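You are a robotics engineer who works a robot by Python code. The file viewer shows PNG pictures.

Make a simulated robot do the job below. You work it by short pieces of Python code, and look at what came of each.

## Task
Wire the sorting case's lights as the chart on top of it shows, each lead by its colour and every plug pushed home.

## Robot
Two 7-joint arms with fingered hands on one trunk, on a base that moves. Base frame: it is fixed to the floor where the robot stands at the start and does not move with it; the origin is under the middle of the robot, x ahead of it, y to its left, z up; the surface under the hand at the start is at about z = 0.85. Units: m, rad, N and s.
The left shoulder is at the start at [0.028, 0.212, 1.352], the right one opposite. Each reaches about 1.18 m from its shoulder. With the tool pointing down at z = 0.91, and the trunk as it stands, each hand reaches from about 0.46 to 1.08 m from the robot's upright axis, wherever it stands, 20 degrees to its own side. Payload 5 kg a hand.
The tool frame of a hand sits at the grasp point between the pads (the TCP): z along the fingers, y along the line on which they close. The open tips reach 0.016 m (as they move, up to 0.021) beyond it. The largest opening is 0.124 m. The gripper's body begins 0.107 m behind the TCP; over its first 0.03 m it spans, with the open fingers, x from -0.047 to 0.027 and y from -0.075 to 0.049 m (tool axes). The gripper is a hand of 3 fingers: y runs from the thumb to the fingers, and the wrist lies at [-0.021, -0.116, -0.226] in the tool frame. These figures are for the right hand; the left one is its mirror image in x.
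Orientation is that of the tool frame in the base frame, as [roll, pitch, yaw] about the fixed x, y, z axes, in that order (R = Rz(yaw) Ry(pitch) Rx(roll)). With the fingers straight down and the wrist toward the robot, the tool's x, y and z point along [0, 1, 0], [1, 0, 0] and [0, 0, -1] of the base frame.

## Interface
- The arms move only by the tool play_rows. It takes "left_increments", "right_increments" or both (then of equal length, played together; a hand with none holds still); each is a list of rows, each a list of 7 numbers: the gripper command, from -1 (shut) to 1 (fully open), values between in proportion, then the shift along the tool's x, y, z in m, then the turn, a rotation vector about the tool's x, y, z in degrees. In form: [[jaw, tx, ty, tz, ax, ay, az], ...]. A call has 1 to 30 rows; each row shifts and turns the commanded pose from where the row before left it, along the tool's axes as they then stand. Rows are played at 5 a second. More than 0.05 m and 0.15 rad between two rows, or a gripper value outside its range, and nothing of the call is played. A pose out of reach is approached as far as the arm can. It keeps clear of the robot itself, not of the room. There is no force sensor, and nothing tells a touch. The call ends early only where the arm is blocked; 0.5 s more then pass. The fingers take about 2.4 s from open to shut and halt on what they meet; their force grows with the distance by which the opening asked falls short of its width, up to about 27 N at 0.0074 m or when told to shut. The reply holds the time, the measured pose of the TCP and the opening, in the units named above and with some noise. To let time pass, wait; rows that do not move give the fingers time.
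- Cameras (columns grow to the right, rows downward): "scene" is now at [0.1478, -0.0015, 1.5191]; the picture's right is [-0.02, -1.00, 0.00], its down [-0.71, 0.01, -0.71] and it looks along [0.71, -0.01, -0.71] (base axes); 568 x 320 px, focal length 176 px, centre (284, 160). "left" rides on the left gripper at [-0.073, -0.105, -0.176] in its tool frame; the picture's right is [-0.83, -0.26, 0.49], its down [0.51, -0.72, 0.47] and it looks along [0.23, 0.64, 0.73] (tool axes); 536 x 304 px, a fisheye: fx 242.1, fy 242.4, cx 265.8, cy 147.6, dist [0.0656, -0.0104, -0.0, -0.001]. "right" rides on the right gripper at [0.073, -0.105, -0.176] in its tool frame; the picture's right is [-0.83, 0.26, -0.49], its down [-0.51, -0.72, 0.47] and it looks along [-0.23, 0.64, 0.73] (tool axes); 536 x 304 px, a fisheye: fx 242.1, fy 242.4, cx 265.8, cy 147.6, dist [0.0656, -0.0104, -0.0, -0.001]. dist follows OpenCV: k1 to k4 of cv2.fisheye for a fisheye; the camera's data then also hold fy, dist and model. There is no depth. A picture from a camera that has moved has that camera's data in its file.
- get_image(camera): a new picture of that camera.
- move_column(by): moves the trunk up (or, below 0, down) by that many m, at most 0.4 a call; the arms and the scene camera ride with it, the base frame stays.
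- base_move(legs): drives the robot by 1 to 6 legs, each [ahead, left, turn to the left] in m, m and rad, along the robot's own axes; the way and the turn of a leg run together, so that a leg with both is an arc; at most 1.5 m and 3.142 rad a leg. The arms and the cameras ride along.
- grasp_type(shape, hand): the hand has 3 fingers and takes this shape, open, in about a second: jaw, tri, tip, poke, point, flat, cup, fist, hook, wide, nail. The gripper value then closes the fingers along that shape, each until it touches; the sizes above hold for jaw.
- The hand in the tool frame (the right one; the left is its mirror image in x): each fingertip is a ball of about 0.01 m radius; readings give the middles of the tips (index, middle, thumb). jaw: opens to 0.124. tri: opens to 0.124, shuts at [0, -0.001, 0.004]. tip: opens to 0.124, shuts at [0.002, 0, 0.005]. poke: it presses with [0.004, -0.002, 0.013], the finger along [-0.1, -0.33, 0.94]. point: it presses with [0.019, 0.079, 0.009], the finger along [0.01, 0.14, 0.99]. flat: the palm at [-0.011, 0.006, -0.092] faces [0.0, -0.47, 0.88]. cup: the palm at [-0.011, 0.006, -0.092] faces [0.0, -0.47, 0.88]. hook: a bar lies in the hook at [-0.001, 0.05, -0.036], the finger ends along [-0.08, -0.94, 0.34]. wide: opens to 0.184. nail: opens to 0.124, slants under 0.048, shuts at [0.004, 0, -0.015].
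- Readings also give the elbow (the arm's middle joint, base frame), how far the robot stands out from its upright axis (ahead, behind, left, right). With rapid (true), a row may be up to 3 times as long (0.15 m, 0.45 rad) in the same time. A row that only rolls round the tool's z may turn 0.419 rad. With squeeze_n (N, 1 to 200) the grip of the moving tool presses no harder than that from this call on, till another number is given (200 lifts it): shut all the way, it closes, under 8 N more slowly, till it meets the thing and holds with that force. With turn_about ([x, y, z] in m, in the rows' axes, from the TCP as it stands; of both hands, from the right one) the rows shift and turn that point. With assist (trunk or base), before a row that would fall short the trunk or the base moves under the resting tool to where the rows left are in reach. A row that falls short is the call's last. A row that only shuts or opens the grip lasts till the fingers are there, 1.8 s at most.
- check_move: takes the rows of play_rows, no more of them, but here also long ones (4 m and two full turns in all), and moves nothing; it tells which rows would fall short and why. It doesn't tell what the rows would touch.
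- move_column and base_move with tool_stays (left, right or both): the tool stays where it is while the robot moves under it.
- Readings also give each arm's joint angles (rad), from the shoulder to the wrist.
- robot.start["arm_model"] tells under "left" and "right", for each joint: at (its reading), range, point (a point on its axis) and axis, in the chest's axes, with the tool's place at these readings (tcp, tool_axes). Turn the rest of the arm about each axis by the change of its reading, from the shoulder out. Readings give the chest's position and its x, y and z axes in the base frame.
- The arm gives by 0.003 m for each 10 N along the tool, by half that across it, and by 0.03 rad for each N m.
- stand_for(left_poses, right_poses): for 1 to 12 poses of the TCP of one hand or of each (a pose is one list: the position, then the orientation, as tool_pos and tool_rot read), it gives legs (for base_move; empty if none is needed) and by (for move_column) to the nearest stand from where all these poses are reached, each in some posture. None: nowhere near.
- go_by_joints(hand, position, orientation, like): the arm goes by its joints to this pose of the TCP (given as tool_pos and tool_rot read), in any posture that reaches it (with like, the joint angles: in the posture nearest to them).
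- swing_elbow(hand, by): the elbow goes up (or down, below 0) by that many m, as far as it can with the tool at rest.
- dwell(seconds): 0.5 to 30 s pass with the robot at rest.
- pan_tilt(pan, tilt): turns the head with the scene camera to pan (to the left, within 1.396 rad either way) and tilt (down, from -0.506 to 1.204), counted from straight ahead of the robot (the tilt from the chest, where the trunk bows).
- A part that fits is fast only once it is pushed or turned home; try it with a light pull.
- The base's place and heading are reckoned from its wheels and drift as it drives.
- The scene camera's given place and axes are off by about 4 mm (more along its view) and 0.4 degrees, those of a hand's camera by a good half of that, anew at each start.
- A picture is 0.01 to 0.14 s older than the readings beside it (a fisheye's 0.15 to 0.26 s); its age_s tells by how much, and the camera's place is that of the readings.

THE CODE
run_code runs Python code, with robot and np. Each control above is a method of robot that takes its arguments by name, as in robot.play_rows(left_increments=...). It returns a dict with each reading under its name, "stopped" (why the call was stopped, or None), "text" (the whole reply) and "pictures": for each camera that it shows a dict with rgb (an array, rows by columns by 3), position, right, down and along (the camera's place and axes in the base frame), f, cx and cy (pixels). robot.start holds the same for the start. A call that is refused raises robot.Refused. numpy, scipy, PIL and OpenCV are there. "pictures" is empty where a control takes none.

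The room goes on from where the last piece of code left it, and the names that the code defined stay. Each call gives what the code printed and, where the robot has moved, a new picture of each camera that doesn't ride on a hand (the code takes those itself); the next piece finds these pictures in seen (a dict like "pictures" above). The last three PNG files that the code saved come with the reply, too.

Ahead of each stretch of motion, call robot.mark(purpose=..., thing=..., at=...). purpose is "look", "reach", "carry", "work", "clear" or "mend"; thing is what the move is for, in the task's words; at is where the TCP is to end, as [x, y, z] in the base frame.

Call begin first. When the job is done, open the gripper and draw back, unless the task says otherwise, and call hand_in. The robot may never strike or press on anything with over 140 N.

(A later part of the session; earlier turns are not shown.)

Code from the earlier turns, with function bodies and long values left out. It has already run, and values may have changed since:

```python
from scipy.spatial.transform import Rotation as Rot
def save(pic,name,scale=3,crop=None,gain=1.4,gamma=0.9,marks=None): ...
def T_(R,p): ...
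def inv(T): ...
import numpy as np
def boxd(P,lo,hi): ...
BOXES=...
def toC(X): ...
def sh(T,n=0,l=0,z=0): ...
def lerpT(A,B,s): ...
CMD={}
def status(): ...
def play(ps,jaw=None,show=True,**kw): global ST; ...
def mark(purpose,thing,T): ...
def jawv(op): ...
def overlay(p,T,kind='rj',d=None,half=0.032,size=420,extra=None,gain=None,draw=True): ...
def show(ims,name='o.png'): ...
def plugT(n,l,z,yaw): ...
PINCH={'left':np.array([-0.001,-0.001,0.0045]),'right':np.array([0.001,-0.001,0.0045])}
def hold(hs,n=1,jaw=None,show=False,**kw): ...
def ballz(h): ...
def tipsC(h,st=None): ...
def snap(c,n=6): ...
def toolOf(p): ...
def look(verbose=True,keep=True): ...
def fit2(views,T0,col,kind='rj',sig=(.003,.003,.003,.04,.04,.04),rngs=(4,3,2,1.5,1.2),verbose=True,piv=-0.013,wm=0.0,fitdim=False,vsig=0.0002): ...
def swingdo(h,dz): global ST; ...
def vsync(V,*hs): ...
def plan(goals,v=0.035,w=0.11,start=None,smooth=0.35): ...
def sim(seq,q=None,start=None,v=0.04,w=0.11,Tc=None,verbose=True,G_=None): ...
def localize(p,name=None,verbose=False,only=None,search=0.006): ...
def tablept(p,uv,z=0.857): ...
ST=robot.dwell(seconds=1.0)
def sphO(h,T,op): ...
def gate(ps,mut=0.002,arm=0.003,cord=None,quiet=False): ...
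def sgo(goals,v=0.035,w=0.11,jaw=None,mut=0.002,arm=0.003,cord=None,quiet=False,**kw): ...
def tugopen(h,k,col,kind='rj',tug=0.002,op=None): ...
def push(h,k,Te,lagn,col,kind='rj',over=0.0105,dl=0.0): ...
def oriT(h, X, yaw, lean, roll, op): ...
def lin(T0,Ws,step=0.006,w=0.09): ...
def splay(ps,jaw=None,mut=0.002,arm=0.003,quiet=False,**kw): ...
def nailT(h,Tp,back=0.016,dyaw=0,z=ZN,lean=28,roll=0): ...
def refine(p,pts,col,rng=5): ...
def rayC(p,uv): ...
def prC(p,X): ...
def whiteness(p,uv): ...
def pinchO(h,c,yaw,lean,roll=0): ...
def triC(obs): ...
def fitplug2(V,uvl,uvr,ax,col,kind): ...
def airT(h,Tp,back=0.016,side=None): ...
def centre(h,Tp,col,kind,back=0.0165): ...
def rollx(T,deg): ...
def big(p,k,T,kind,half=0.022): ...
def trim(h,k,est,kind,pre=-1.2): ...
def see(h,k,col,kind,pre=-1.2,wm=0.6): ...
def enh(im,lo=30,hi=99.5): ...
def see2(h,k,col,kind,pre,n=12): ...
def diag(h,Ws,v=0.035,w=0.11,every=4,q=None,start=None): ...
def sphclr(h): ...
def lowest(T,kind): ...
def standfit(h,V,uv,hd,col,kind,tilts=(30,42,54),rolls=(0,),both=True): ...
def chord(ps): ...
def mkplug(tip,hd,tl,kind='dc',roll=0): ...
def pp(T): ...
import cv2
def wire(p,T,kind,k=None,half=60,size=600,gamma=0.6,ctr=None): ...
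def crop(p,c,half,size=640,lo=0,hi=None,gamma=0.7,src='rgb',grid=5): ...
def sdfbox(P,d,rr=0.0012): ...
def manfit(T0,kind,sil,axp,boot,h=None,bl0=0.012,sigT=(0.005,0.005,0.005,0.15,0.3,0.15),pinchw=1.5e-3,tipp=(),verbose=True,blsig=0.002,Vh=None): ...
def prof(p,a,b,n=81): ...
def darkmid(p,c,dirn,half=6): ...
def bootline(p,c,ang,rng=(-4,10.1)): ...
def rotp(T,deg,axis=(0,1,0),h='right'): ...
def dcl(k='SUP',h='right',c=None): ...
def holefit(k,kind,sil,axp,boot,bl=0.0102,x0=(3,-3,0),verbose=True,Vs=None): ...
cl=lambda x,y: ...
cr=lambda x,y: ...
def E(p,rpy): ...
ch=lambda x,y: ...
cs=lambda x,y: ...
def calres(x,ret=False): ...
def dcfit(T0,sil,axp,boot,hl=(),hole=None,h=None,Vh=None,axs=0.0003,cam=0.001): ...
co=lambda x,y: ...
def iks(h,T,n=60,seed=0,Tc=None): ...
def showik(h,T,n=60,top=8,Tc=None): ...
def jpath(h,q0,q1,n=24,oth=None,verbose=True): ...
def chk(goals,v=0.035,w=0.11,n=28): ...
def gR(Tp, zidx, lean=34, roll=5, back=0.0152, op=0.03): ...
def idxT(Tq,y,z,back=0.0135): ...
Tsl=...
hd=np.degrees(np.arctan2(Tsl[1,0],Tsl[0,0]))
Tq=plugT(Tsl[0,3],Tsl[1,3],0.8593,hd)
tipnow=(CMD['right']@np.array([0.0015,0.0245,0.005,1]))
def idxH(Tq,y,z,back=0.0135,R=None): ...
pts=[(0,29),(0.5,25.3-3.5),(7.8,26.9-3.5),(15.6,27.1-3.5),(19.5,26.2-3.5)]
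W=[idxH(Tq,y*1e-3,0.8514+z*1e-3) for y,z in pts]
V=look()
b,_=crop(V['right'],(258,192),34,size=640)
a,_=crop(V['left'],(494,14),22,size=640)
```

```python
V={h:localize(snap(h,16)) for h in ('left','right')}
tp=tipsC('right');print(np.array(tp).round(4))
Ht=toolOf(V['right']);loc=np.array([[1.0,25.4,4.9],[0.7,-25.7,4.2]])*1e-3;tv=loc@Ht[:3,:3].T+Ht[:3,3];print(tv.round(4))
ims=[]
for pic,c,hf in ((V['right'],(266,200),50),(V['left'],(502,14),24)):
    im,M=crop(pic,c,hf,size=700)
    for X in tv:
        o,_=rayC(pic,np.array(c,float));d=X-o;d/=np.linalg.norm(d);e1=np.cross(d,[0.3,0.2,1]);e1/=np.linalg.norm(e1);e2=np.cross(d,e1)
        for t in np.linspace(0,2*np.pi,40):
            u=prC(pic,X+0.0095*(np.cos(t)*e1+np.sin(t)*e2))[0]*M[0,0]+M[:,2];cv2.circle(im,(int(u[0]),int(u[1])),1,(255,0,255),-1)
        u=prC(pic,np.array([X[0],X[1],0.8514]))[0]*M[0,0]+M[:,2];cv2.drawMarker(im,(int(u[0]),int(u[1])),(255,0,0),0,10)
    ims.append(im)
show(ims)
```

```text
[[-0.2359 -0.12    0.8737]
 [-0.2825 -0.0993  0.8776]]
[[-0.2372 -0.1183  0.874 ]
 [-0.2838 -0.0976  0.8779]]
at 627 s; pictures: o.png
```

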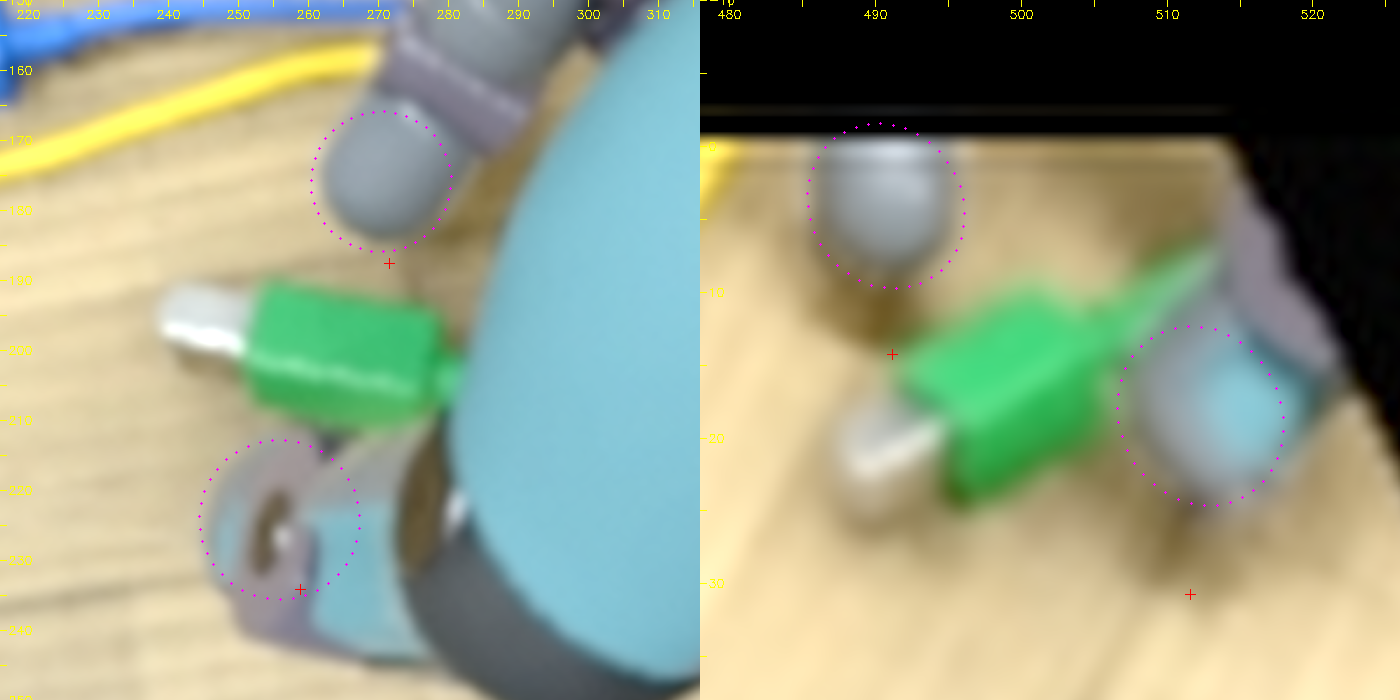

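```python
Tsl=fit2([V['right'],V['left']],rollx(Tq,90),'green','rj',sig=(.002,2e-4,.003,0.002,0.08,0.002),rngs=(3,2,1.5,1.2,1.2))
hd=np.degrees(np.arctan2(Tsl[1,0],Tsl[0,0]));Tq=plugT(Tsl[0,3],Tsl[1,3],0.8593,hd)
vsync(V,'right')
def rollpath(th,r=7.6,s0=0.5):
    t=np.radians(th);tc=(6.6-s0)/r
    if t<=tc: a,b=6.6+s0+r*t,15.8+r;return 6.6-(a*np.cos(t)-b*np.sin(t)),a*np.sin(t)+b*np.cos(t)
    y,z=13.2*np.cos(t)-15.8*np.sin(t),13.2*np.sin(t)+15.8*np.cos(t);return 6.6-(y-r*np.sin(tc)),z+r*np.cos(tc)
print([(th,np.round(rollpath(th),1)) for th in (0,15,30,45,60,75,90)])
pts=[(14,28),(0,28),(-0.5,23.4-4.0)]+[(rollpath(th)[0],rollpath(th)[1]-4.0) for th in (15,32)]
W=[idxH(Tq,y*1e-3,0.8514+z*1e-3) for y,z in pts]
mark('mend','the green lead',W[-1])
r=splay({'right':lin(CMD['right'],W,step=[0.006,0.006,0.003,0.0025,0.0025])})
status();print(ballz('right'))
V=look()
b,_=crop(V['right'],(258,186),34,size=640);a,_=crop(V['left'],(494,14),22,size=640);show([b,a],'w.png')
```

```text
plug [-0.2503 -0.0977  0.8593] rpy [90.  -0.  65.9] d [ 0.1 -0.   0.4] sd [0.2 0.2 0.2] [0.1 0.7 0.1] n [44, 22] mad px 0.16 
sync right [1.1 0.8 0. ] [ 0.01 -0.05  0.05]; 
[(0, array([-0.5, 23.4])), (15, array([ 3.9, 25. ])), (30, array([ 8.7, 25.8])), (45, array([13.9, 25.8])), (60, array([19.1, 24.6])), (75, array([23.9, 22.1])), (90, array([27.9, 18.5]))]
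rows 14 {'right': [0.096, 0.047, 0.351, 0.0]} mut 0.310 cord {'right': 0.101} OK
t 630.1
 left at [-0.2609  0.3176  1.0309] off [-1.6  0.   0.8] mm [ 0.1 -0.   0. ] deg open 0.0234 clr 0.308/0.204 q [ 1.39  1.16 -1.37  2.38  0.67 -1.4   1.07] tips [[-1.0, 21.3, 4.8], [0.3, -23.2, 4.0]]
 right at [-0.2717 -0.1094  0.8786] off [-0.6 -2.3  0.2] mm [-0.1 -0.  -0.2] deg open 0.0290 clr 0.098/0.049 q [ 0.2   0.59 -0.2   2.13  0.51 -1.1   1.02] tips [[1.3, 30.3, 5.7], [0.7, -25.7, 4.2]]
[0.8727 0.8771]
left A Ai tDATA tBZin | dropped  [ 1.   0.4  0.6 -0.3  0.3  0.2] e 0.7
right Aout Bin Cout A Ao Bo Bi C ctl3 | dropped  [-0.6  0.   1.3 -0.3 -1.7  0.6] e 0.6
at 630 s; pictures: scene, w.png
```

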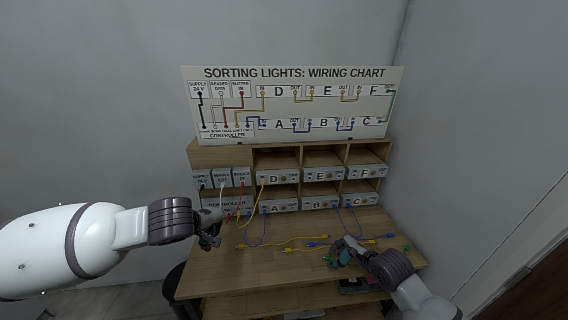

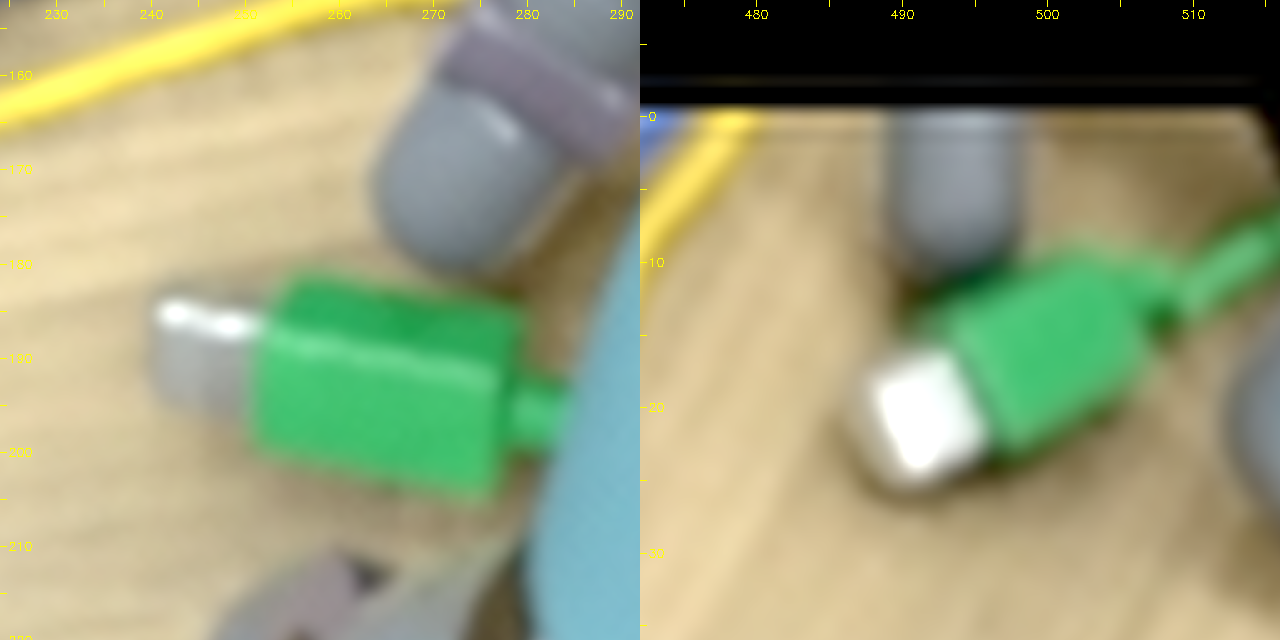

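```python
ey=-Tq[:3,1];H0=CMD['right']
W=[sh(H0,n=ey[0]*y*1e-3,l=ey[1]*y*1e-3,z=z*1e-3) for y,z in ((3,-3.5),(6,-7),(8.5,-11.3))]
r=splay({'right':lin(CMD['right'],W,step=0.0022)})
status();print(ballz('right'))
V=look()
b,_=crop(V['right'],(258,196),34,size=640);a,_=crop(V['left'],(494,14),22,size=640);show([b,a],'w.png')
```

```text
rows 10 {'right': [0.098, 0.038, 0.38, 0.0]} mut 0.316 cord {'right': 0.096} OK
t 632.6
 left at [-0.2578  0.318   1.0306] off [1.4 0.5 0.5] mm [ 0.1 -0.   0. ] deg open 0.0234 clr 0.307/0.205 q [ 1.39  1.16 -1.37  2.38  0.67 -1.4   1.07] tips [[-1.0, 21.3, 4.8], [0.3, -23.2, 4.0]]
 right at [-0.2619 -0.113   0.8686] off [ 1.5 -2.4  1.5] mm [-0.   0.1 -0.2] deg open 0.0309 clr 0.099/0.038 q [ 0.21  0.58 -0.21  2.1   0.51 -1.08  1.  ] tips [[2.0, 24.7, 5.5], [0.7, -25.7, 4.2]]
[0.8635 0.8672]
left A Ai tDATA tBZin | dropped  [ 0.7  0.3 -0.4 -0.   0.3  0.1] e 0.8
right Aout Bin Cout A Ao Bo Bi C ctl3 Ci | dropped  [-0.7  0.9 -0.8 -0.2 -0.6  0.3] e 0.5
at 633 s; pictures: scene, w.png
```

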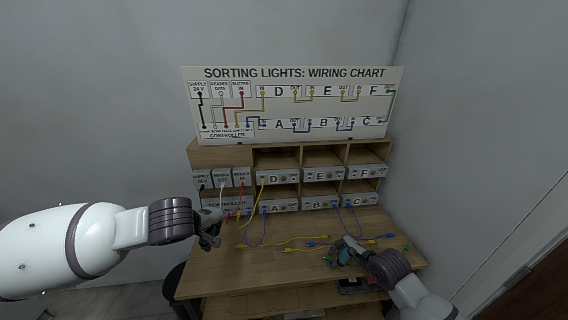

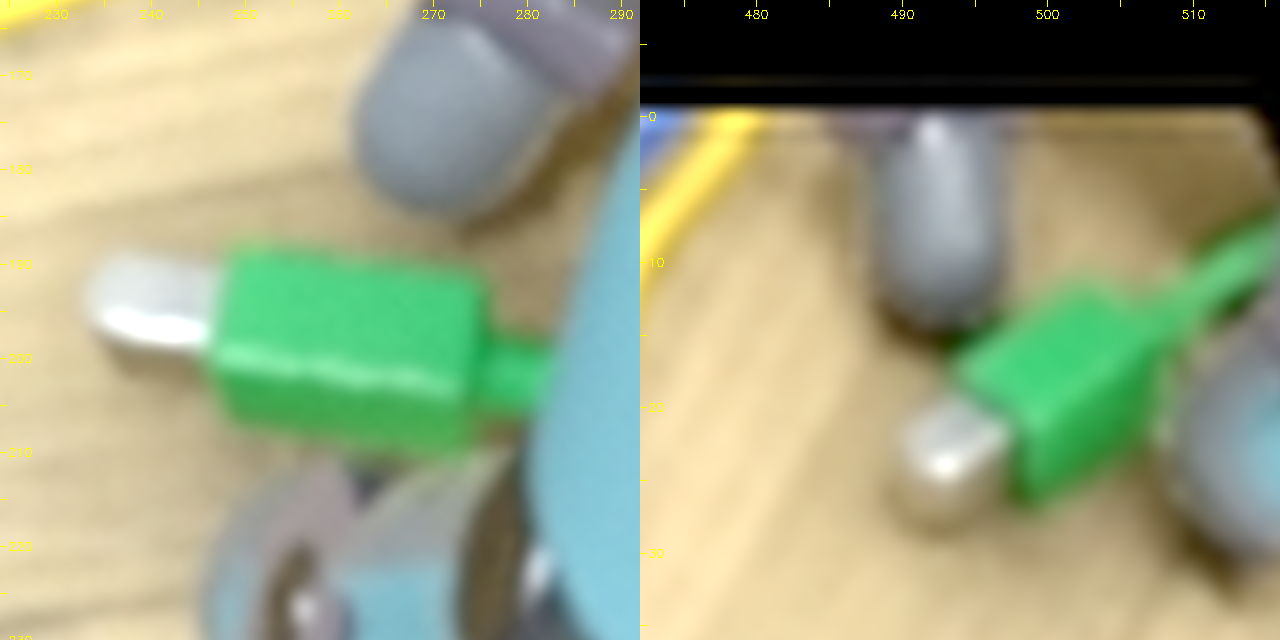

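```python
vsync(V,'right')
Tsl=fit2([V['right'],V['left']],rollx(plugT(-0.254,-0.094,0.8593,68),90),'green','rj',sig=(.004,2e-4,.005,0.002,0.1,0.002),rngs=(5,4,3,2,1.5,1.2,1.2))
hd=np.degrees(np.arctan2(Tsl[1,0],Tsl[0,0]));Tq=plugT(Tsl[0,3],Tsl[1,3],0.8593,hd);print(hd)
show([overlay(V['right'],Tsl,size=500),wire(V['left'],Tsl,'rj',half=16,size=500,gamma=0.5)])
Tg=gR(Tq,0.8612,lean=30,roll=2.5,back=0.0135);print(pp(Tg),pp(CMD['right']),(Tg@np.array([0.0007,-0.0257,0.004,1]))[:3])
def rollabout(H,Tq,deg,d=(0,0,0)):
    c=(Tq@np.array([-0.0135,0,0,1]))[:3];R=Rot.from_rotvec(Tq[:3,0]*np.radians(deg)).as_matrix();return T_(R@H[:3,:3],c+R@(H[:3,3]-c)+np.array(d))
W=[sh(Tg,z=0.02),rollabout(Tg,Tq,-35,(0,-0.02,0.06)),rollabout(Tg,Tq,-75,(0,-0.04,0.10)),rollabout(Tg,Tq,-115,(0,-0.04,0.12))]
print([pp(T) for T in W]);r=chk({'right':W});q=diag('right',W,every=4);gate(plan({'right':W}))
```

```text
sync right [-1.2 -1.3  1.2] [-0.    0.04 -0.13]; 
plug [-0.2564 -0.095   0.8593] rpy [90.  -0.  69.3] d [-1.8  0.  -1.5] sd [0.2 0.2 0.2] [0.1 0.6 0.1] n [47, 21] mad px 0.12 
69.2952798326066
(array([-0.261, -0.111,  0.865]), array([-177.,  -30.,   68.])) (array([-0.265, -0.112,  0.868]), array([-175.,  -34.,   63.])) [-0.28441056 -0.09940518  0.8634057 ]
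[(array([-0.261, -0.111,  0.885]), array([-177.,  -30.,   68.])), (array([-0.265, -0.13 ,  0.925]), array([144., -25.,  87.])), (array([-0.267, -0.149,  0.962]), array([105.,  -9.,  98.])), (array([-0.268, -0.148,  0.978]), array([70., 11., 97.]))]
every row is in reach
right fingertips at the last pose, as now bent (base frame): [[0.657, -0.133, 1.001], [0.615, -0.168, 0.956], [0.675, -0.14, 0.953]]
0 [-0.26 -0.11  0.87] [ 0.2   0.58 -0.21  2.1   0.51 -1.08  1.  ] j4 0.41 arm 0.099 elb [-0.83 -0.33  0.95]
4 [-0.26 -0.11  0.89] [ 0.23  0.62 -0.23  2.14  0.49 -1.09  0.95] j4 0.38 arm 0.084 elb [-0.82 -0.34  0.96]
8 [-0.26 -0.12  0.91] [ 0.05  0.57 -0.17  2.21  0.18 -0.74  0.9 ] j4 0.31 arm 0.110 elb [-0.89 -0.31  0.95]
12 [-0.27 -0.14  0.94] [-0.08  0.42 -0.07  2.16 -0.1  -0.28  0.83] j4 0.35 arm 0.141 elb [-0.95 -0.25  0.93]
16 [-0.27 -0.15  0.96] [-0.1   0.23  0.04  2.02 -0.26  0.25  0.7 ] j4 0.49 arm 0.117 elb [-0.96 -0.16  0.9 ]
20 [-0.27 -0.15  0.97] [-0.02  0.11  0.11  1.81 -0.29  0.78  0.53] j2 0.51 arm 0.076 elb [-0.91 -0.11  0.88]
24 [-0.27 -0.15  0.98] [ 0.09  0.09  0.14  1.62 -0.29  1.14  0.4 ] j2 0.49 arm 0.041 elb [-0.86 -0.11  0.88]
26 [-0.27 -0.15  0.98] [ 0.11  0.09  0.14  1.6  -0.29  1.19  0.39] j2 0.49 arm 0.037 elb [-0.85 -0.11  0.88]
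rows 27 {'right': [0.037, 0.027, 0.307, 0.0]} mut 0.308 cord {'right': 0.096} OK
at 633 s; pictures: scene, o.png
```

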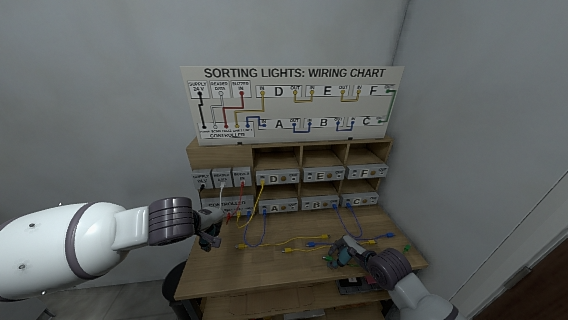

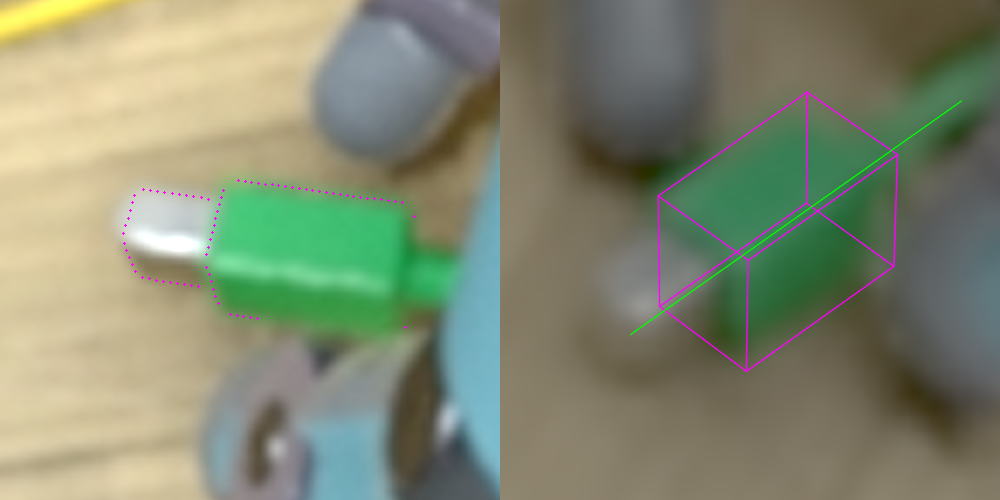

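```python
S0=snap('scene',16)
mark('mend','the green lead',Tg)
r=splay({'right':lin(CMD['right'],[Tg],step=0.002,w=0.04)})
status();print(ballz('right'))
hold(['right'],1,jaw={'right':-1},squeeze_n=16)
status();print(ballz('right'))
V=look()
b,_=crop(V['right'],(262,198),34,size=640);a,_=crop(V['left'],(500,20),22,size=640);show([b,a],'w.png')
```

```text
rows 4 {'right': [0.088, 0.037, 0.412, 0.0]} mut 0.319 cord {'right': 0.096} OK
t 633.7
 left at [-0.2587  0.3186  1.0299] off [ 0.6  1.1 -0.2] mm [ 0.1 -0.   0. ] deg open 0.0234 clr 0.309/0.204 q [ 1.38  1.16 -1.37  2.38  0.67 -1.4   1.07] tips [[-1.0, 21.3, 4.8], [0.3, -23.2, 4.0]]
 right at [-0.2593 -0.1139  0.8658] off [ 1.8 -2.9  0.4] mm [-0.2  0.1 -0.1] deg open 0.0281 clr 0.084/0.038 q [ 0.25  0.62 -0.26  2.08  0.52 -1.09  0.95] tips [[1.9, 21.7, 6.1], [0.7, -25.7, 4.2]]
[0.8606 0.8636]
t 635.4
 left at [-0.2585  0.3187  1.0304] off [0.8 1.1 0.3] mm [ 0.1 -0.   0. ] deg open 0.0234 clr 0.309/0.204 q [ 1.39  1.16 -1.37  2.38  0.67 -1.4   1.07] tips [[-1.0, 21.3, 4.8], [0.3, -23.2, 4.0]]
 right at [-0.2601 -0.1133  0.8662] off [ 1.1 -2.3  0.8] mm [0.1 0.  0.2] deg open 0.0087 clr 0.084/0.038 q [ 0.25  0.62 -0.26  2.08  0.52 -1.09  0.95] tips [[2.5, 11.7, 5.9], [0.2, -15.8, 3.1]]
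[0.8618 0.8644]
left A Ai tDATA tBZin | dropped  [ 0.6  0.  -0.5  0.1  0.3  0.1] e 0.7
right Aout Bin Cout A Ao Bo Bi C Ci | dropped  [-2.1  0.4 -0.4 -0.1 -0.9 -0.2] e 0.6
at 635 s; pictures: scene, w.png
```

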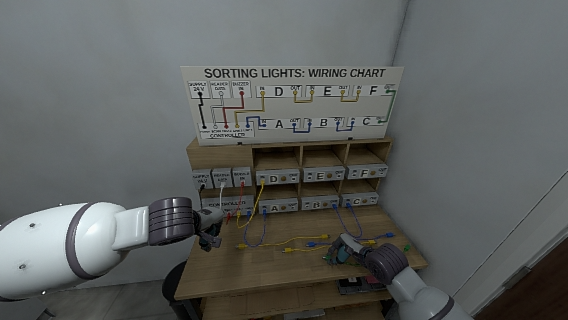

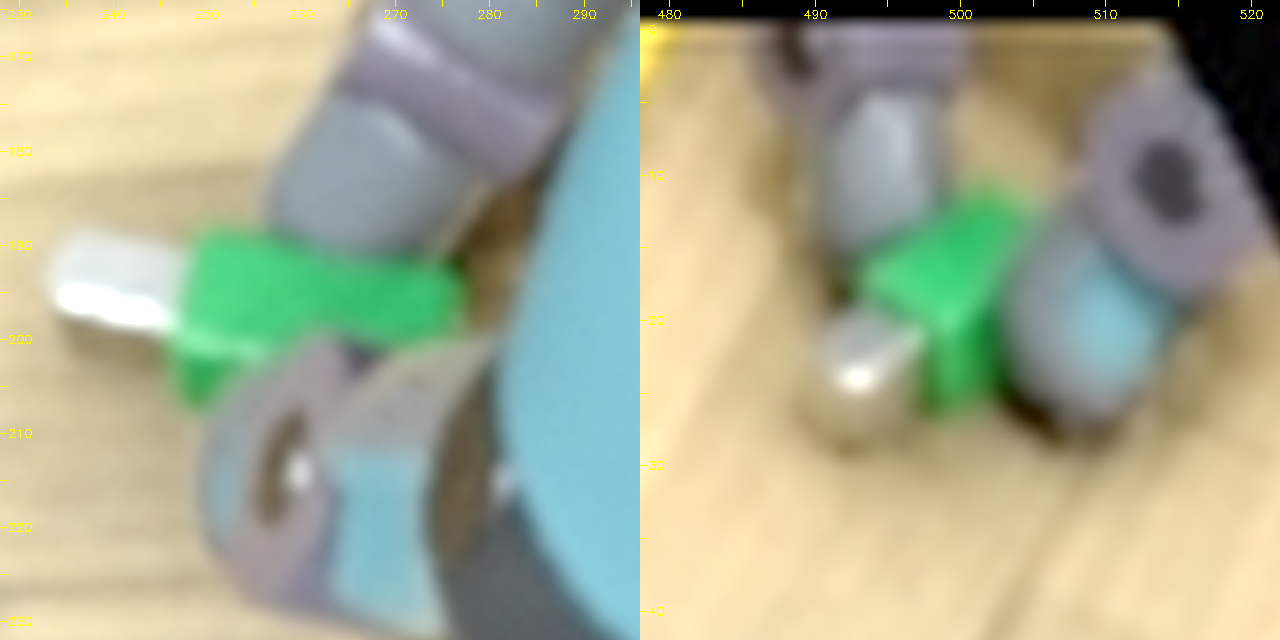

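```python
H0=CMD['right'].copy()
W=[sh(H0,z=0.018),rollabout(H0,Tq,-35,(0.005,-0.012,0.055)),rollabout(H0,Tq,-75,(0.008,-0.022,0.09)),rollabout(H0,Tq,-112,(0.008,-0.025,0.115))]
mark('mend','the green lead',W[-1])
r=sgo({'right':W},0.02,0.11)
status()
S1=snap('scene',16)
a,_=crop(S0,(380,252),55,size=660,gamma=0.8);b,_=crop(S1,(380,252),55,size=660,gamma=0.8);show([a,b])
V=look();save(V['right'],'r.png',2)
```

```text
rows 26 {'right': [0.035, 0.024, 0.321, 0.0]} mut 0.305 cord {'right': 0.096} OK
t 640.6
 left at [-0.2582  0.3187  1.0302] off [1.1 1.1 0.1] mm [ 0.1 -0.   0. ] deg open 0.0234 clr 0.308/0.205 q [ 1.39  1.16 -1.37  2.38  0.67 -1.4   1.07] tips [[-1.0, 21.3, 4.8], [0.3, -23.2, 4.0]]
 right at [-0.257  -0.135   0.9719] off [ 2.9 -1.6 -1.2] mm [ 0.2 -0.2  0.5] deg open 0.0074 clr 0.031/0.021 q [ 0.1   0.21 -0.02  1.61 -0.08  1.1   0.23] tips [[3.3, 12.9, 7.1], [1.5, -17.1, 4.3]]
left cBZin A Ai tDATA tBZin | dropped  [ 1.2  0.1 -0.3 -0.   0.3  0.3] e 0.8
right Dout Ein Eout Fin | dropped  [-2.5  2.4 -1.7 -0.5 -0.8 -0.5] e 0.8
at 641 s; pictures: scene, o.png, r.png
```

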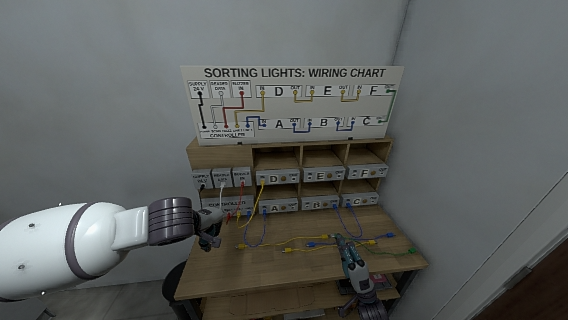

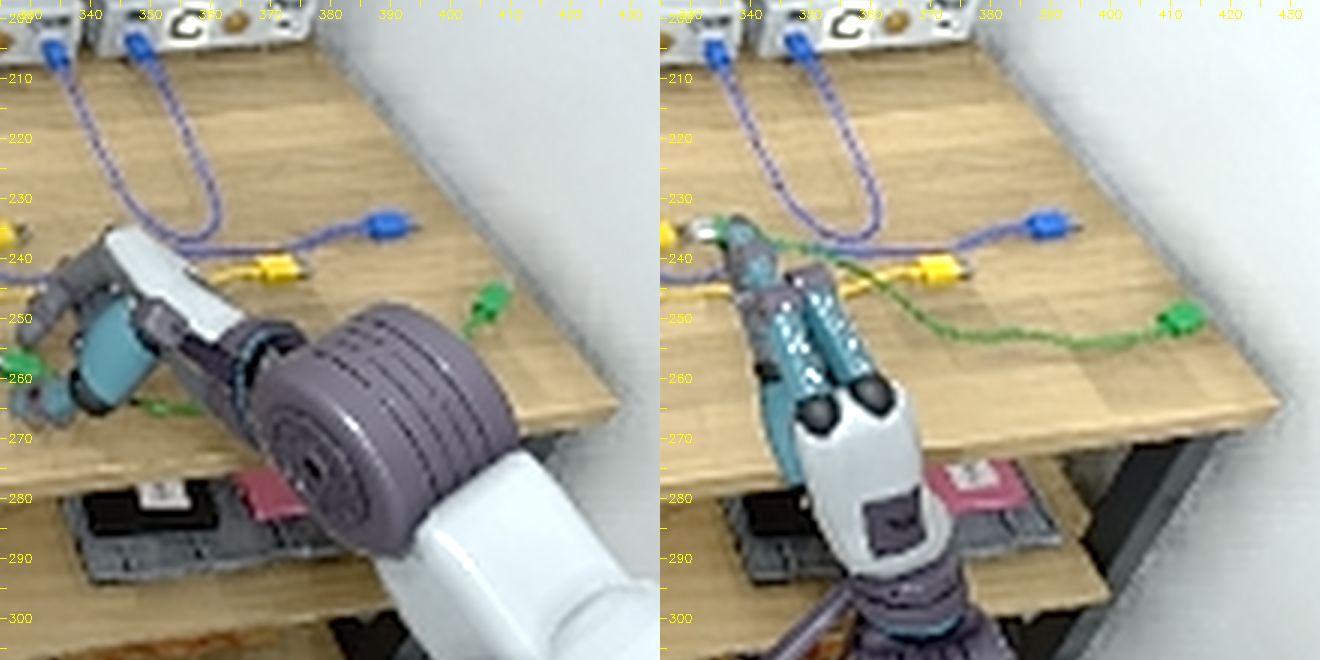

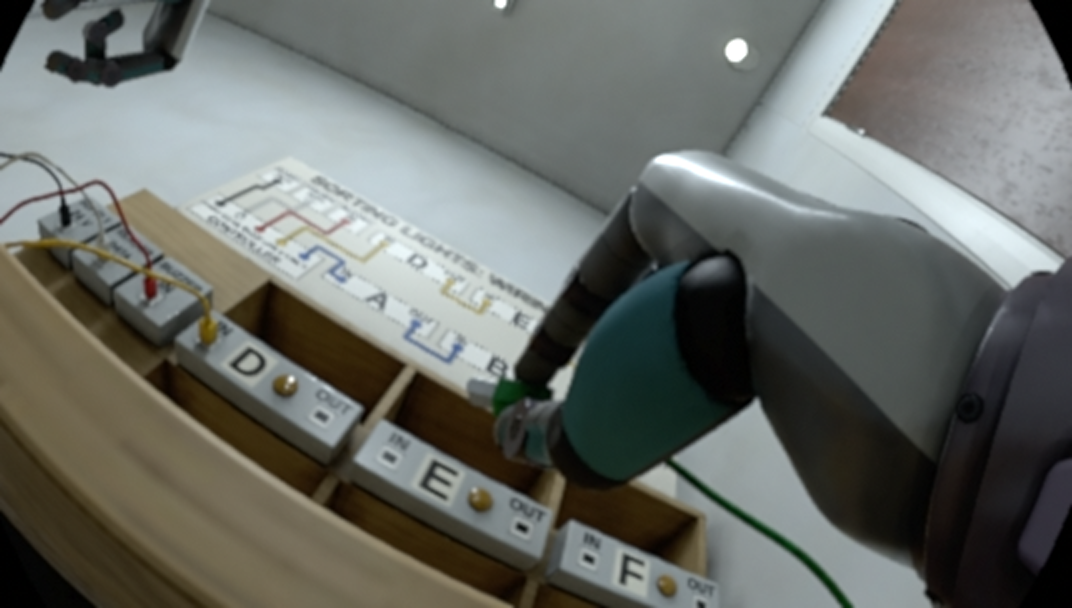

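```python
for uv in [(407.8,250.8),(415,249.3)]:print(tablept(S1,uv,0.858).round(3))
for uv in [(404,250),(409,245)]:print(tablept(S0,uv,0.858).round(3))
Gs=inv(H0)@rollx(Tq,0)
def relT(roll,n,l,hd,op=0.02):
    Tp=plugT(n,l,0.8593,hd);H=rollabout(Tp@inv(Gs),Tp,roll)
    for it in range(3):
        P,r_=sphO('right',H,op);d=boxd(P,*BOXES['table'])-r_;H=sh(H,z=0.002-d.min())
    return H,d.argmin()
for ro in (-45,-55,-65):
    H,i=relT(ro,-0.248,-0.098,80);P=H@Gs;print(ro,pp(H),i,(P@np.array([-0.0135,0,0,1]))[:3].round(4));gate(plan({'right':[H]}))
```

```text
[-0.271 -0.442  0.858]
[-0.268 -0.477  0.858]
[-0.266 -0.429  0.858]
[-0.247 -0.467  0.858]
-45 (array([-0.254, -0.114,  0.881]), array([133., -22., 101.])) 4 [-0.2503 -0.1113  0.8761]
rows 16 {'right': [0.035, 0.015, 0.496, 0.0]} mut 0.378 cord {'right': 0.125} OK
-55 (array([-0.255, -0.114,  0.887]), array([124., -18., 105.])) 6 [-0.2503 -0.1113  0.8822]
rows 14 {'right': [0.035, 0.011, 0.549, 0.0]} mut 0.397 cord {'right': 0.132} OK
-65 (array([-0.256, -0.113,  0.894]), array([114., -13., 107.])) 7 [-0.2503 -0.1113  0.8902]
rows 12 {'right': [0.035, 0.009, 0.616, 0.0]} mut 0.398 cord {'right': 0.137} OK
at 641 s; pictures: none, as the robot has not moved
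```

```python
H,i=relT(-48,-0.25,-0.098,80,op=0.014)
mark('mend','the green lead',H)
r=sgo({'right':[sh(lerpT(CMD['right'],H,0.7),z=0.008),H]},0.018,0.11)
status();print(ballz('right'))
H1=sh(H,z=0.006,n=-0.005);H2=sh(H,z=0.012,n=-0.02,l=0.003)
r=play({'right':lin(CMD['right'],[H1,H2],step=[0.002,0.004])},jaw={'right':jawv(0.032)},show=False)
status();print(ballz('right'))
V=look()
b,_=crop(V['right'],(262,205),50,size=640);a,_=crop(V['left'],(500,20),26,size=640);show([b,a],'w.png')
```

```text
rows 15 {'right': [0.035, 0.011, 0.512, 0.0]} mut 0.386 cord {'right': 0.127} OK
t 643.9
 left at [-0.2593  0.3176  1.0295] off [-0.   0.  -0.6] mm [ 0.1 -0.   0. ] deg open 0.0234 clr 0.308/0.205 q [ 1.39  1.16 -1.37  2.38  0.67 -1.4   1.07] tips [[-1.0, 21.3, 4.8], [0.3, -23.2, 4.0]]
 right at [-0.2546 -0.1152  0.8782] off [ 2.  -1.5 -2.1] mm [0.1 0.2 0.2] deg open 0.0084 clr 0.088/0.011 q [-0.02  0.56 -0.2   2.    0.17 -0.08  0.67] tips [[3.5, 13.4, 4.7], [0.3, -16.4, 3.2]]
[0.8861 0.8647]
t 646.0
 left at [-0.2595  0.3176  1.0297] off [-0.2  0.1 -0.4] mm [ 0.1 -0.   0. ] deg open 0.0234 clr 0.308/0.205 q [ 1.39  1.16 -1.37  2.38  0.67 -1.4   1.07] tips [[-1.0, 21.3, 4.8], [0.3, -23.2, 4.0]]
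 right at [-0.2752 -0.1102  0.8912] off [ 1.4  0.5 -1.1] mm [0.1 0.2 0.2] deg open 0.0302 clr 0.112/0.024 q [-0.07  0.56 -0.17  2.06  0.17 -0.1   0.67] tips [[-0.2, 26.3, 6.3], [0.0, -27.3, 4.2]]
[0.906  0.8692]
left A Ai tDATA tBZin | dropped  [ 0.3  0.1 -0.2 -0.1  0.1  0.2] e 0.6
right Aout Bin Dout Ein A Ao D E ctl3 tBZin | dropped  [ 0.5  1.1  2.  -0.5  0.2  0.2] e 0.6
at 646 s; pictures: scene, w.png
```

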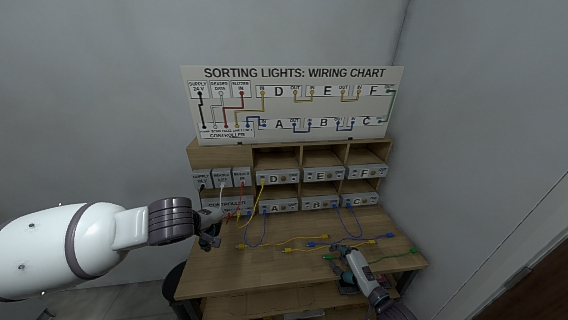

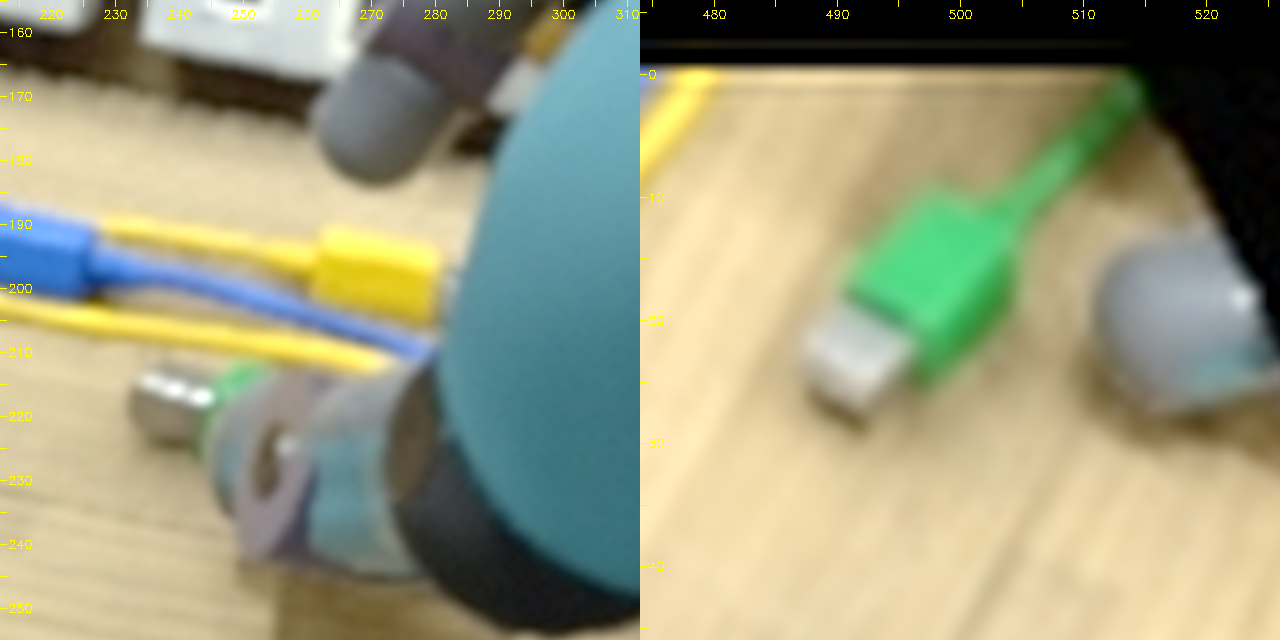

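```python
a=tablept(V['left'],(493.5,19.3),0.8646);b=tablept(V['left'],(500.8,11),0.8646);hd=np.degrees(np.arctan2(a[1]-b[1],a[0]-b[0]));print(a,b,hd)
Tg2=fit2([V['left'],V['right']],plugT(a[0],a[1],0.858,hd),'green','rj',sig=(.003,.003,2e-4,0.002,0.002,.1),rngs=(3,2,1.5,1.2,1.2))
Tg=gR(Tg2,0.8602,lean=34,roll=3.5);Hv=sh(Tg,z=0.014);print(pp(Tg))
mark('reach','the green lead',Tg)
r=sgo({'right':[sh(lerpT(CMD['right'],Hv,0.55),z=0.012),Hv]},0.012,0.11,jaw={'right':jawv(0.03)})
status();print(ballz('right'))
V=look();vsync(V,'right')
Tg2=fit2([V['left'],V['right']],Tg2,'green','rj',sig=(.003,.003,2e-4,0.002,0.002,.1),rngs=(4,3,2,1.5,1.2,1.2))
show([overlay(V['right'],Tg2,size=500),wire(V['right'],Tg2,'rj',half=26,size=500,gamma=0.5),wire(V['left'],Tg2,'rj',half=16,size=500,gamma=0.5)])
```

```text
[-0.2510689  -0.09419971  0.8646    ] [-0.25510097 -0.12002963  0.8646    ] 81.1276693727356
plug [-0.2509 -0.096   0.8579] rpy [ 0.   0.  80.9] d [-1.8 -0.4 -0.1] sd [0.3 0.3 0.2] [0.1 0.1 1.6] n [22, 9] mad px 0.25 
(array([-0.253, -0.115,  0.864]), array([-176.,  -34.,   79.]))
rows 12 {'right': [0.002, 0.024, 0.394, 0.0]} mut 0.342 cord {'right': 0.092} GATE
Traceback (most recent call last):
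  File "code364", line 5, in <module>
    r=sgo({'right':[sh(lerpT(CMD['right'],Hv,0.55),z=0.012),Hv]},0.012,0.11,jaw={'right':jawv(0.03)})
  File "code167", line 22, in sgo
    if not gate(ps,mut,arm,cord,quiet): raise Gate()
                                        ^^^^^^^^^^^^
Gate
at 646 s; pictures: none, as the robot has not moved
```

```python
print(toC(ST['right_elbow']).round(3))
Wp=[sh(lerpT(CMD['right'],Hv,0.55),z=0.012),Hv]
q=diag('right',Wp,0.012,0.11,every=4)
for dz in (-0.03,-0.06,-0.1): o=sim([{'swing':('right',dz)},{'right':Wp}],v=0.012)
```

```text
[-0.939 -0.304  0.952]
0 [-0.28 -0.11  0.89] [-0.07  0.56 -0.17  2.06  0.16 -0.1   0.66] j4 0.45 arm 0.113 elb [-0.94 -0.3   0.95]
4 [-0.27 -0.11  0.89] [ 0.04  0.7  -0.23  2.11  0.34 -0.42  0.78] j4 0.40 arm 0.063 elb [-0.9  -0.36  0.98]
8 [-0.26 -0.11  0.89] [ 0.27  0.84 -0.37  2.07  0.69 -0.75  0.86] j4 0.44 arm 0.009 elb [-0.82 -0.42  1.02]
11 [-0.25 -0.11  0.88] [ 0.39  0.85 -0.43  2.    0.86 -0.89  0.86] j4 0.51 arm 0.002 elb [-0.78 -0.42  1.03]
 n 11 r arm 0.113 hand 0.024 lim 0.39 err 0.000 elb [-0.79 -0.2   0.89]| mut 0.342 (7, 10, 10) 
 n 11 r arm 0.113 hand 0.024 lim 0.39 err 0.000 elb [-0.77 -0.14  0.88]| mut 0.342 (7, 10, 10) 
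 n 11 r arm 0.113 hand 0.024 lim 0.35 err 0.000 elb [-0.75 -0.09  0.88]| mut 0.342 (7, 10, 10)
at 646 s; pictures: none, as the robot has not moved
```

```python
swingdo('right',-0.05)
r=sgo({'right':Wp},0.012,0.11,jaw={'right':jawv(0.03)})
status();print(ballz('right'),toC(ST['right_elbow']).round(3))
V=look();vsync(V,'right')
Tg2=fit2([V['left'],V['right']],Tg2,'green','rj',sig=(.003,.003,2e-4,0.002,0.002,.1),rngs=(4,3,2,1.5,1.2,1.2))
show([overlay(V['right'],Tg2,size=500),wire(V['right'],Tg2,'rj',half=26,size=500,gamma=0.5),wire(V['left'],Tg2,'rj',half=16,size=500,gamma=0.5)])
```

```text
swing None [-0.95  -0.192  0.907]
rows 12 {'right': [0.113, 0.024, 0.393, 0.0]} mut 0.340 cord {'right': 0.092} OK
t 650.5
 left at [-0.2593  0.3176  1.0296] off [-0.   0.  -0.5] mm [ 0.1 -0.   0. ] deg open 0.0234 clr 0.307/0.205 q [ 1.39  1.16 -1.37  2.38  0.67 -1.4   1.07] tips [[-1.0, 21.3, 4.8], [0.3, -23.2, 4.0]]
 right at [-0.2507 -0.1153  0.8787] off [ 1.9 -0.8  0.2] mm [0.  0.1 0.3] deg open 0.0288 clr 0.128/0.049 q [ 0.27  0.28  0.07  1.99  0.72 -1.34  0.38] tips [[0.6, 24.7, 6.2], [0.7, -26.0, 3.6]]
[0.8723 0.8778] [-0.787 -0.207  0.894]
left A Ai tDATA tBZin | dropped  [ 0.5  0.1 -0.2 -0.1  0.2  0.3] e 0.7
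right Aout Bin Cout Ao Bo Bi C Co | dropped  [-1.7 -2.  -2.7  0.5 -0.3 -0.3] e 0.7
sync right [0.3 0.5 3.7] [0.06 0.03 0.27]; 
plug [-0.2495 -0.0952  0.8578] rpy [-0.   0.  77.8] d [ 1.1 -0.6 -0. ] sd [0.2 0.2 0.2] [0.1 0.1 0.7] n [20, 41] mad px 0.10
at 651 s; pictures: scene, o.png
```

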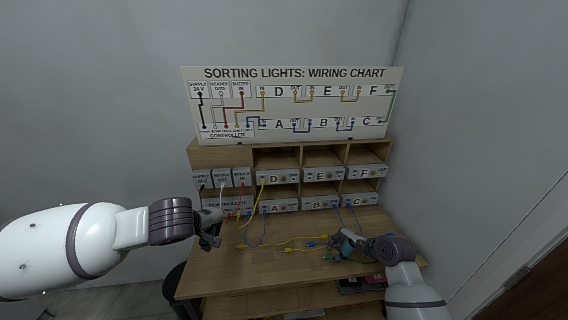

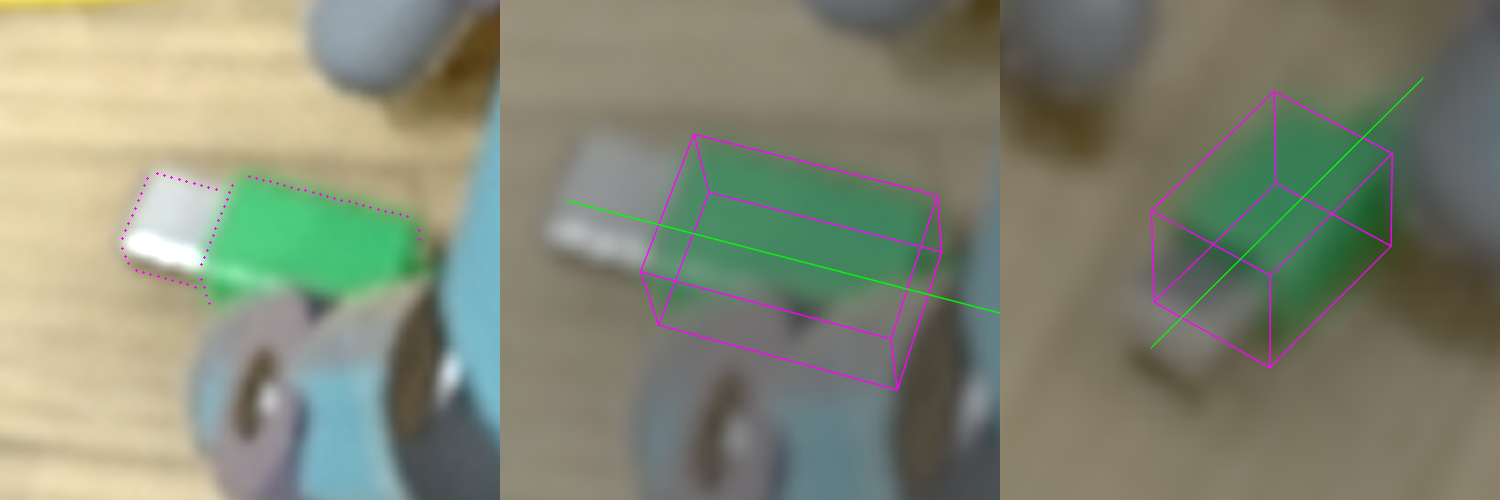

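```python
CMD['right']=sh(CMD['right'],z=-0.0035)
Tg=gR(Tg2,0.8605,lean=34,roll=2.3,back=0.0152);Tg=sh(Tg,n=-0.001)
r=splay({'right':lin(CMD['right'],[sh(Tg,z=0.004),sh(Tg,z=0.0005)],step=[0.005,0.002],w=0.03)})
status();print(ballz('right'))
V=look()
T_1=fit2([V['left'],V['right']],Tg2,'green','rj',sig=(.003,.003,2e-4,0.002,0.002,.1),rngs=(4,3,2,1.5,1.2,1.2))
g=inv(toolOf(V['right']))@T_1;print('pinch in plug',((inv(g)@np.r_[PINCH['right'],1])[:3]*1e3).round(1))
a,_=crop(V['left'],(499,18),22,size=560);show([overlay(V['right'],T_1,size=560),a])
```

```text
rows 6 {'right': [0.115, 0.035, 0.5, 0.0]} mut 0.346 cord {'right': 0.086} OK
t 652.0
 left at [-0.2599  0.3193  1.0297] off [-0.6  1.7 -0.4] mm [ 0.1 -0.   0. ] deg open 0.0234 clr 0.308/0.203 q [ 1.38  1.16 -1.37  2.38  0.67 -1.4   1.07] tips [[-1.0, 21.3, 4.8], [0.3, -23.2, 4.0]]
 right at [-0.2522 -0.1142  0.8668] off [ 1.1 -0.7  2. ] mm [-0.2  0.2 -0.5] deg open 0.0318 clr 0.114/0.034 q [ 0.23  0.26  0.07  2.    0.68 -1.28  0.38] tips [[1.8, 23.7, 5.4], [0.7, -26.0, 3.6]]
[0.8626 0.8651]
left A Ai tDATA tBZin | dropped  [ 0.6 -0.4 -0.5  0.2  0.2  0.2] e 0.7
right Aout Bin Cout A Ao Bo Bi C ctl3 Ci Co | dropped  [-0.3  0.2  0.  -0.  -0.9  0.1] e 0.7
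plug [-0.251  -0.0963  0.8578] rpy [-0.   0.  77.9] d [-1.4  1.2 -0. ] sd [0.2 0.2 0.2] [0.1 0.1 0.6] n [18, 47] mad px 0.13 
pinch in plug [-14.5  -1.1   5.6]
at 652 s; pictures: scene, o.png
```

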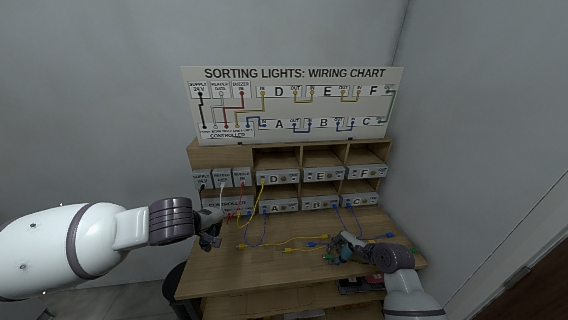

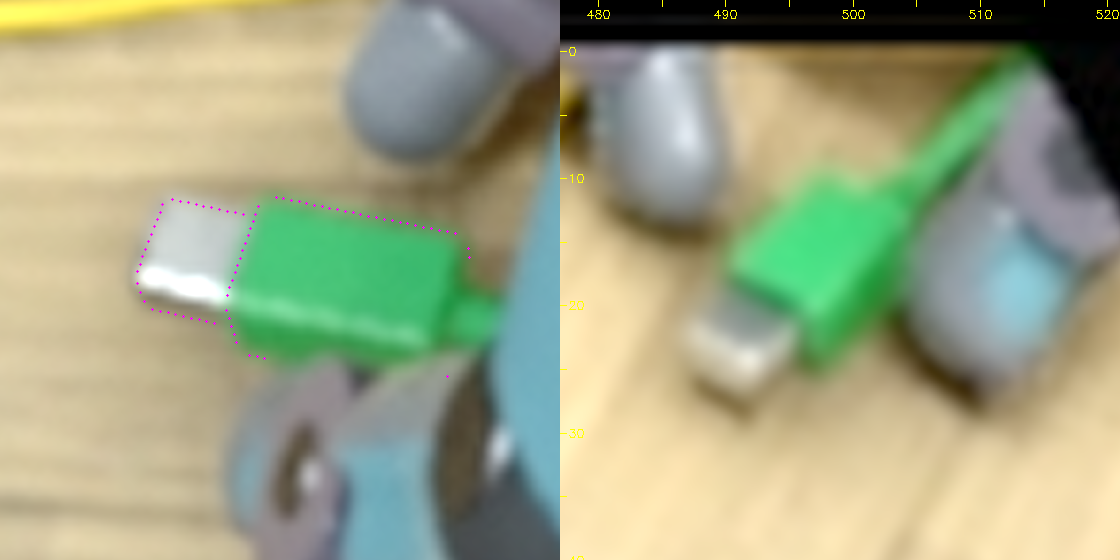

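```python
r=splay({'right':lin(CMD['right'],[sh(CMD['right'],z=-0.002,n=-0.0007,l=-0.0005)],step=0.002)})
status();print(ballz('right'))
V=look()
a,_=crop(V['left'],(499,18),22,size=560);show([overlay(V['right'],T_1,size=560),a])
```

```text
rows 3 {'right': [0.113, 0.033, 0.507, 0.0]} mut 0.347 cord {'right': 0.085} OK
t 652.8
 left at [-0.2599  0.3192  1.0301] off [-0.6  1.6  0. ] mm [ 0.1 -0.   0. ] deg open 0.0234 clr 0.309/0.204 q [ 1.39  1.16 -1.37  2.38  0.67 -1.4   1.07] tips [[-1.0, 21.3, 4.8], [0.3, -23.2, 4.0]]
 right at [-0.2527 -0.1157  0.8637] off [ 1.3 -1.6  0.9] mm [-0.   0.3 -0.6] deg open 0.0260 clr 0.114/0.034 q [ 0.23  0.26  0.07  2.    0.68 -1.27  0.38] tips [[3.5, 16.5, 2.7], [1.1, -15.7, 1.6]]
[0.8629 0.8635]
left A Ai tDATA tBZin | dropped  [ 0.5 -0.2 -0.1  0.2  0.2 -0. ] e 0.6
right Aout Bin Cout A Ao Bo Bi C ctl3 Ci Co | dropped  [-0.9 -0.6 -0.3  0.2 -0.2 -0.7] e 0.6
at 653 s; pictures: scene, o.png
```

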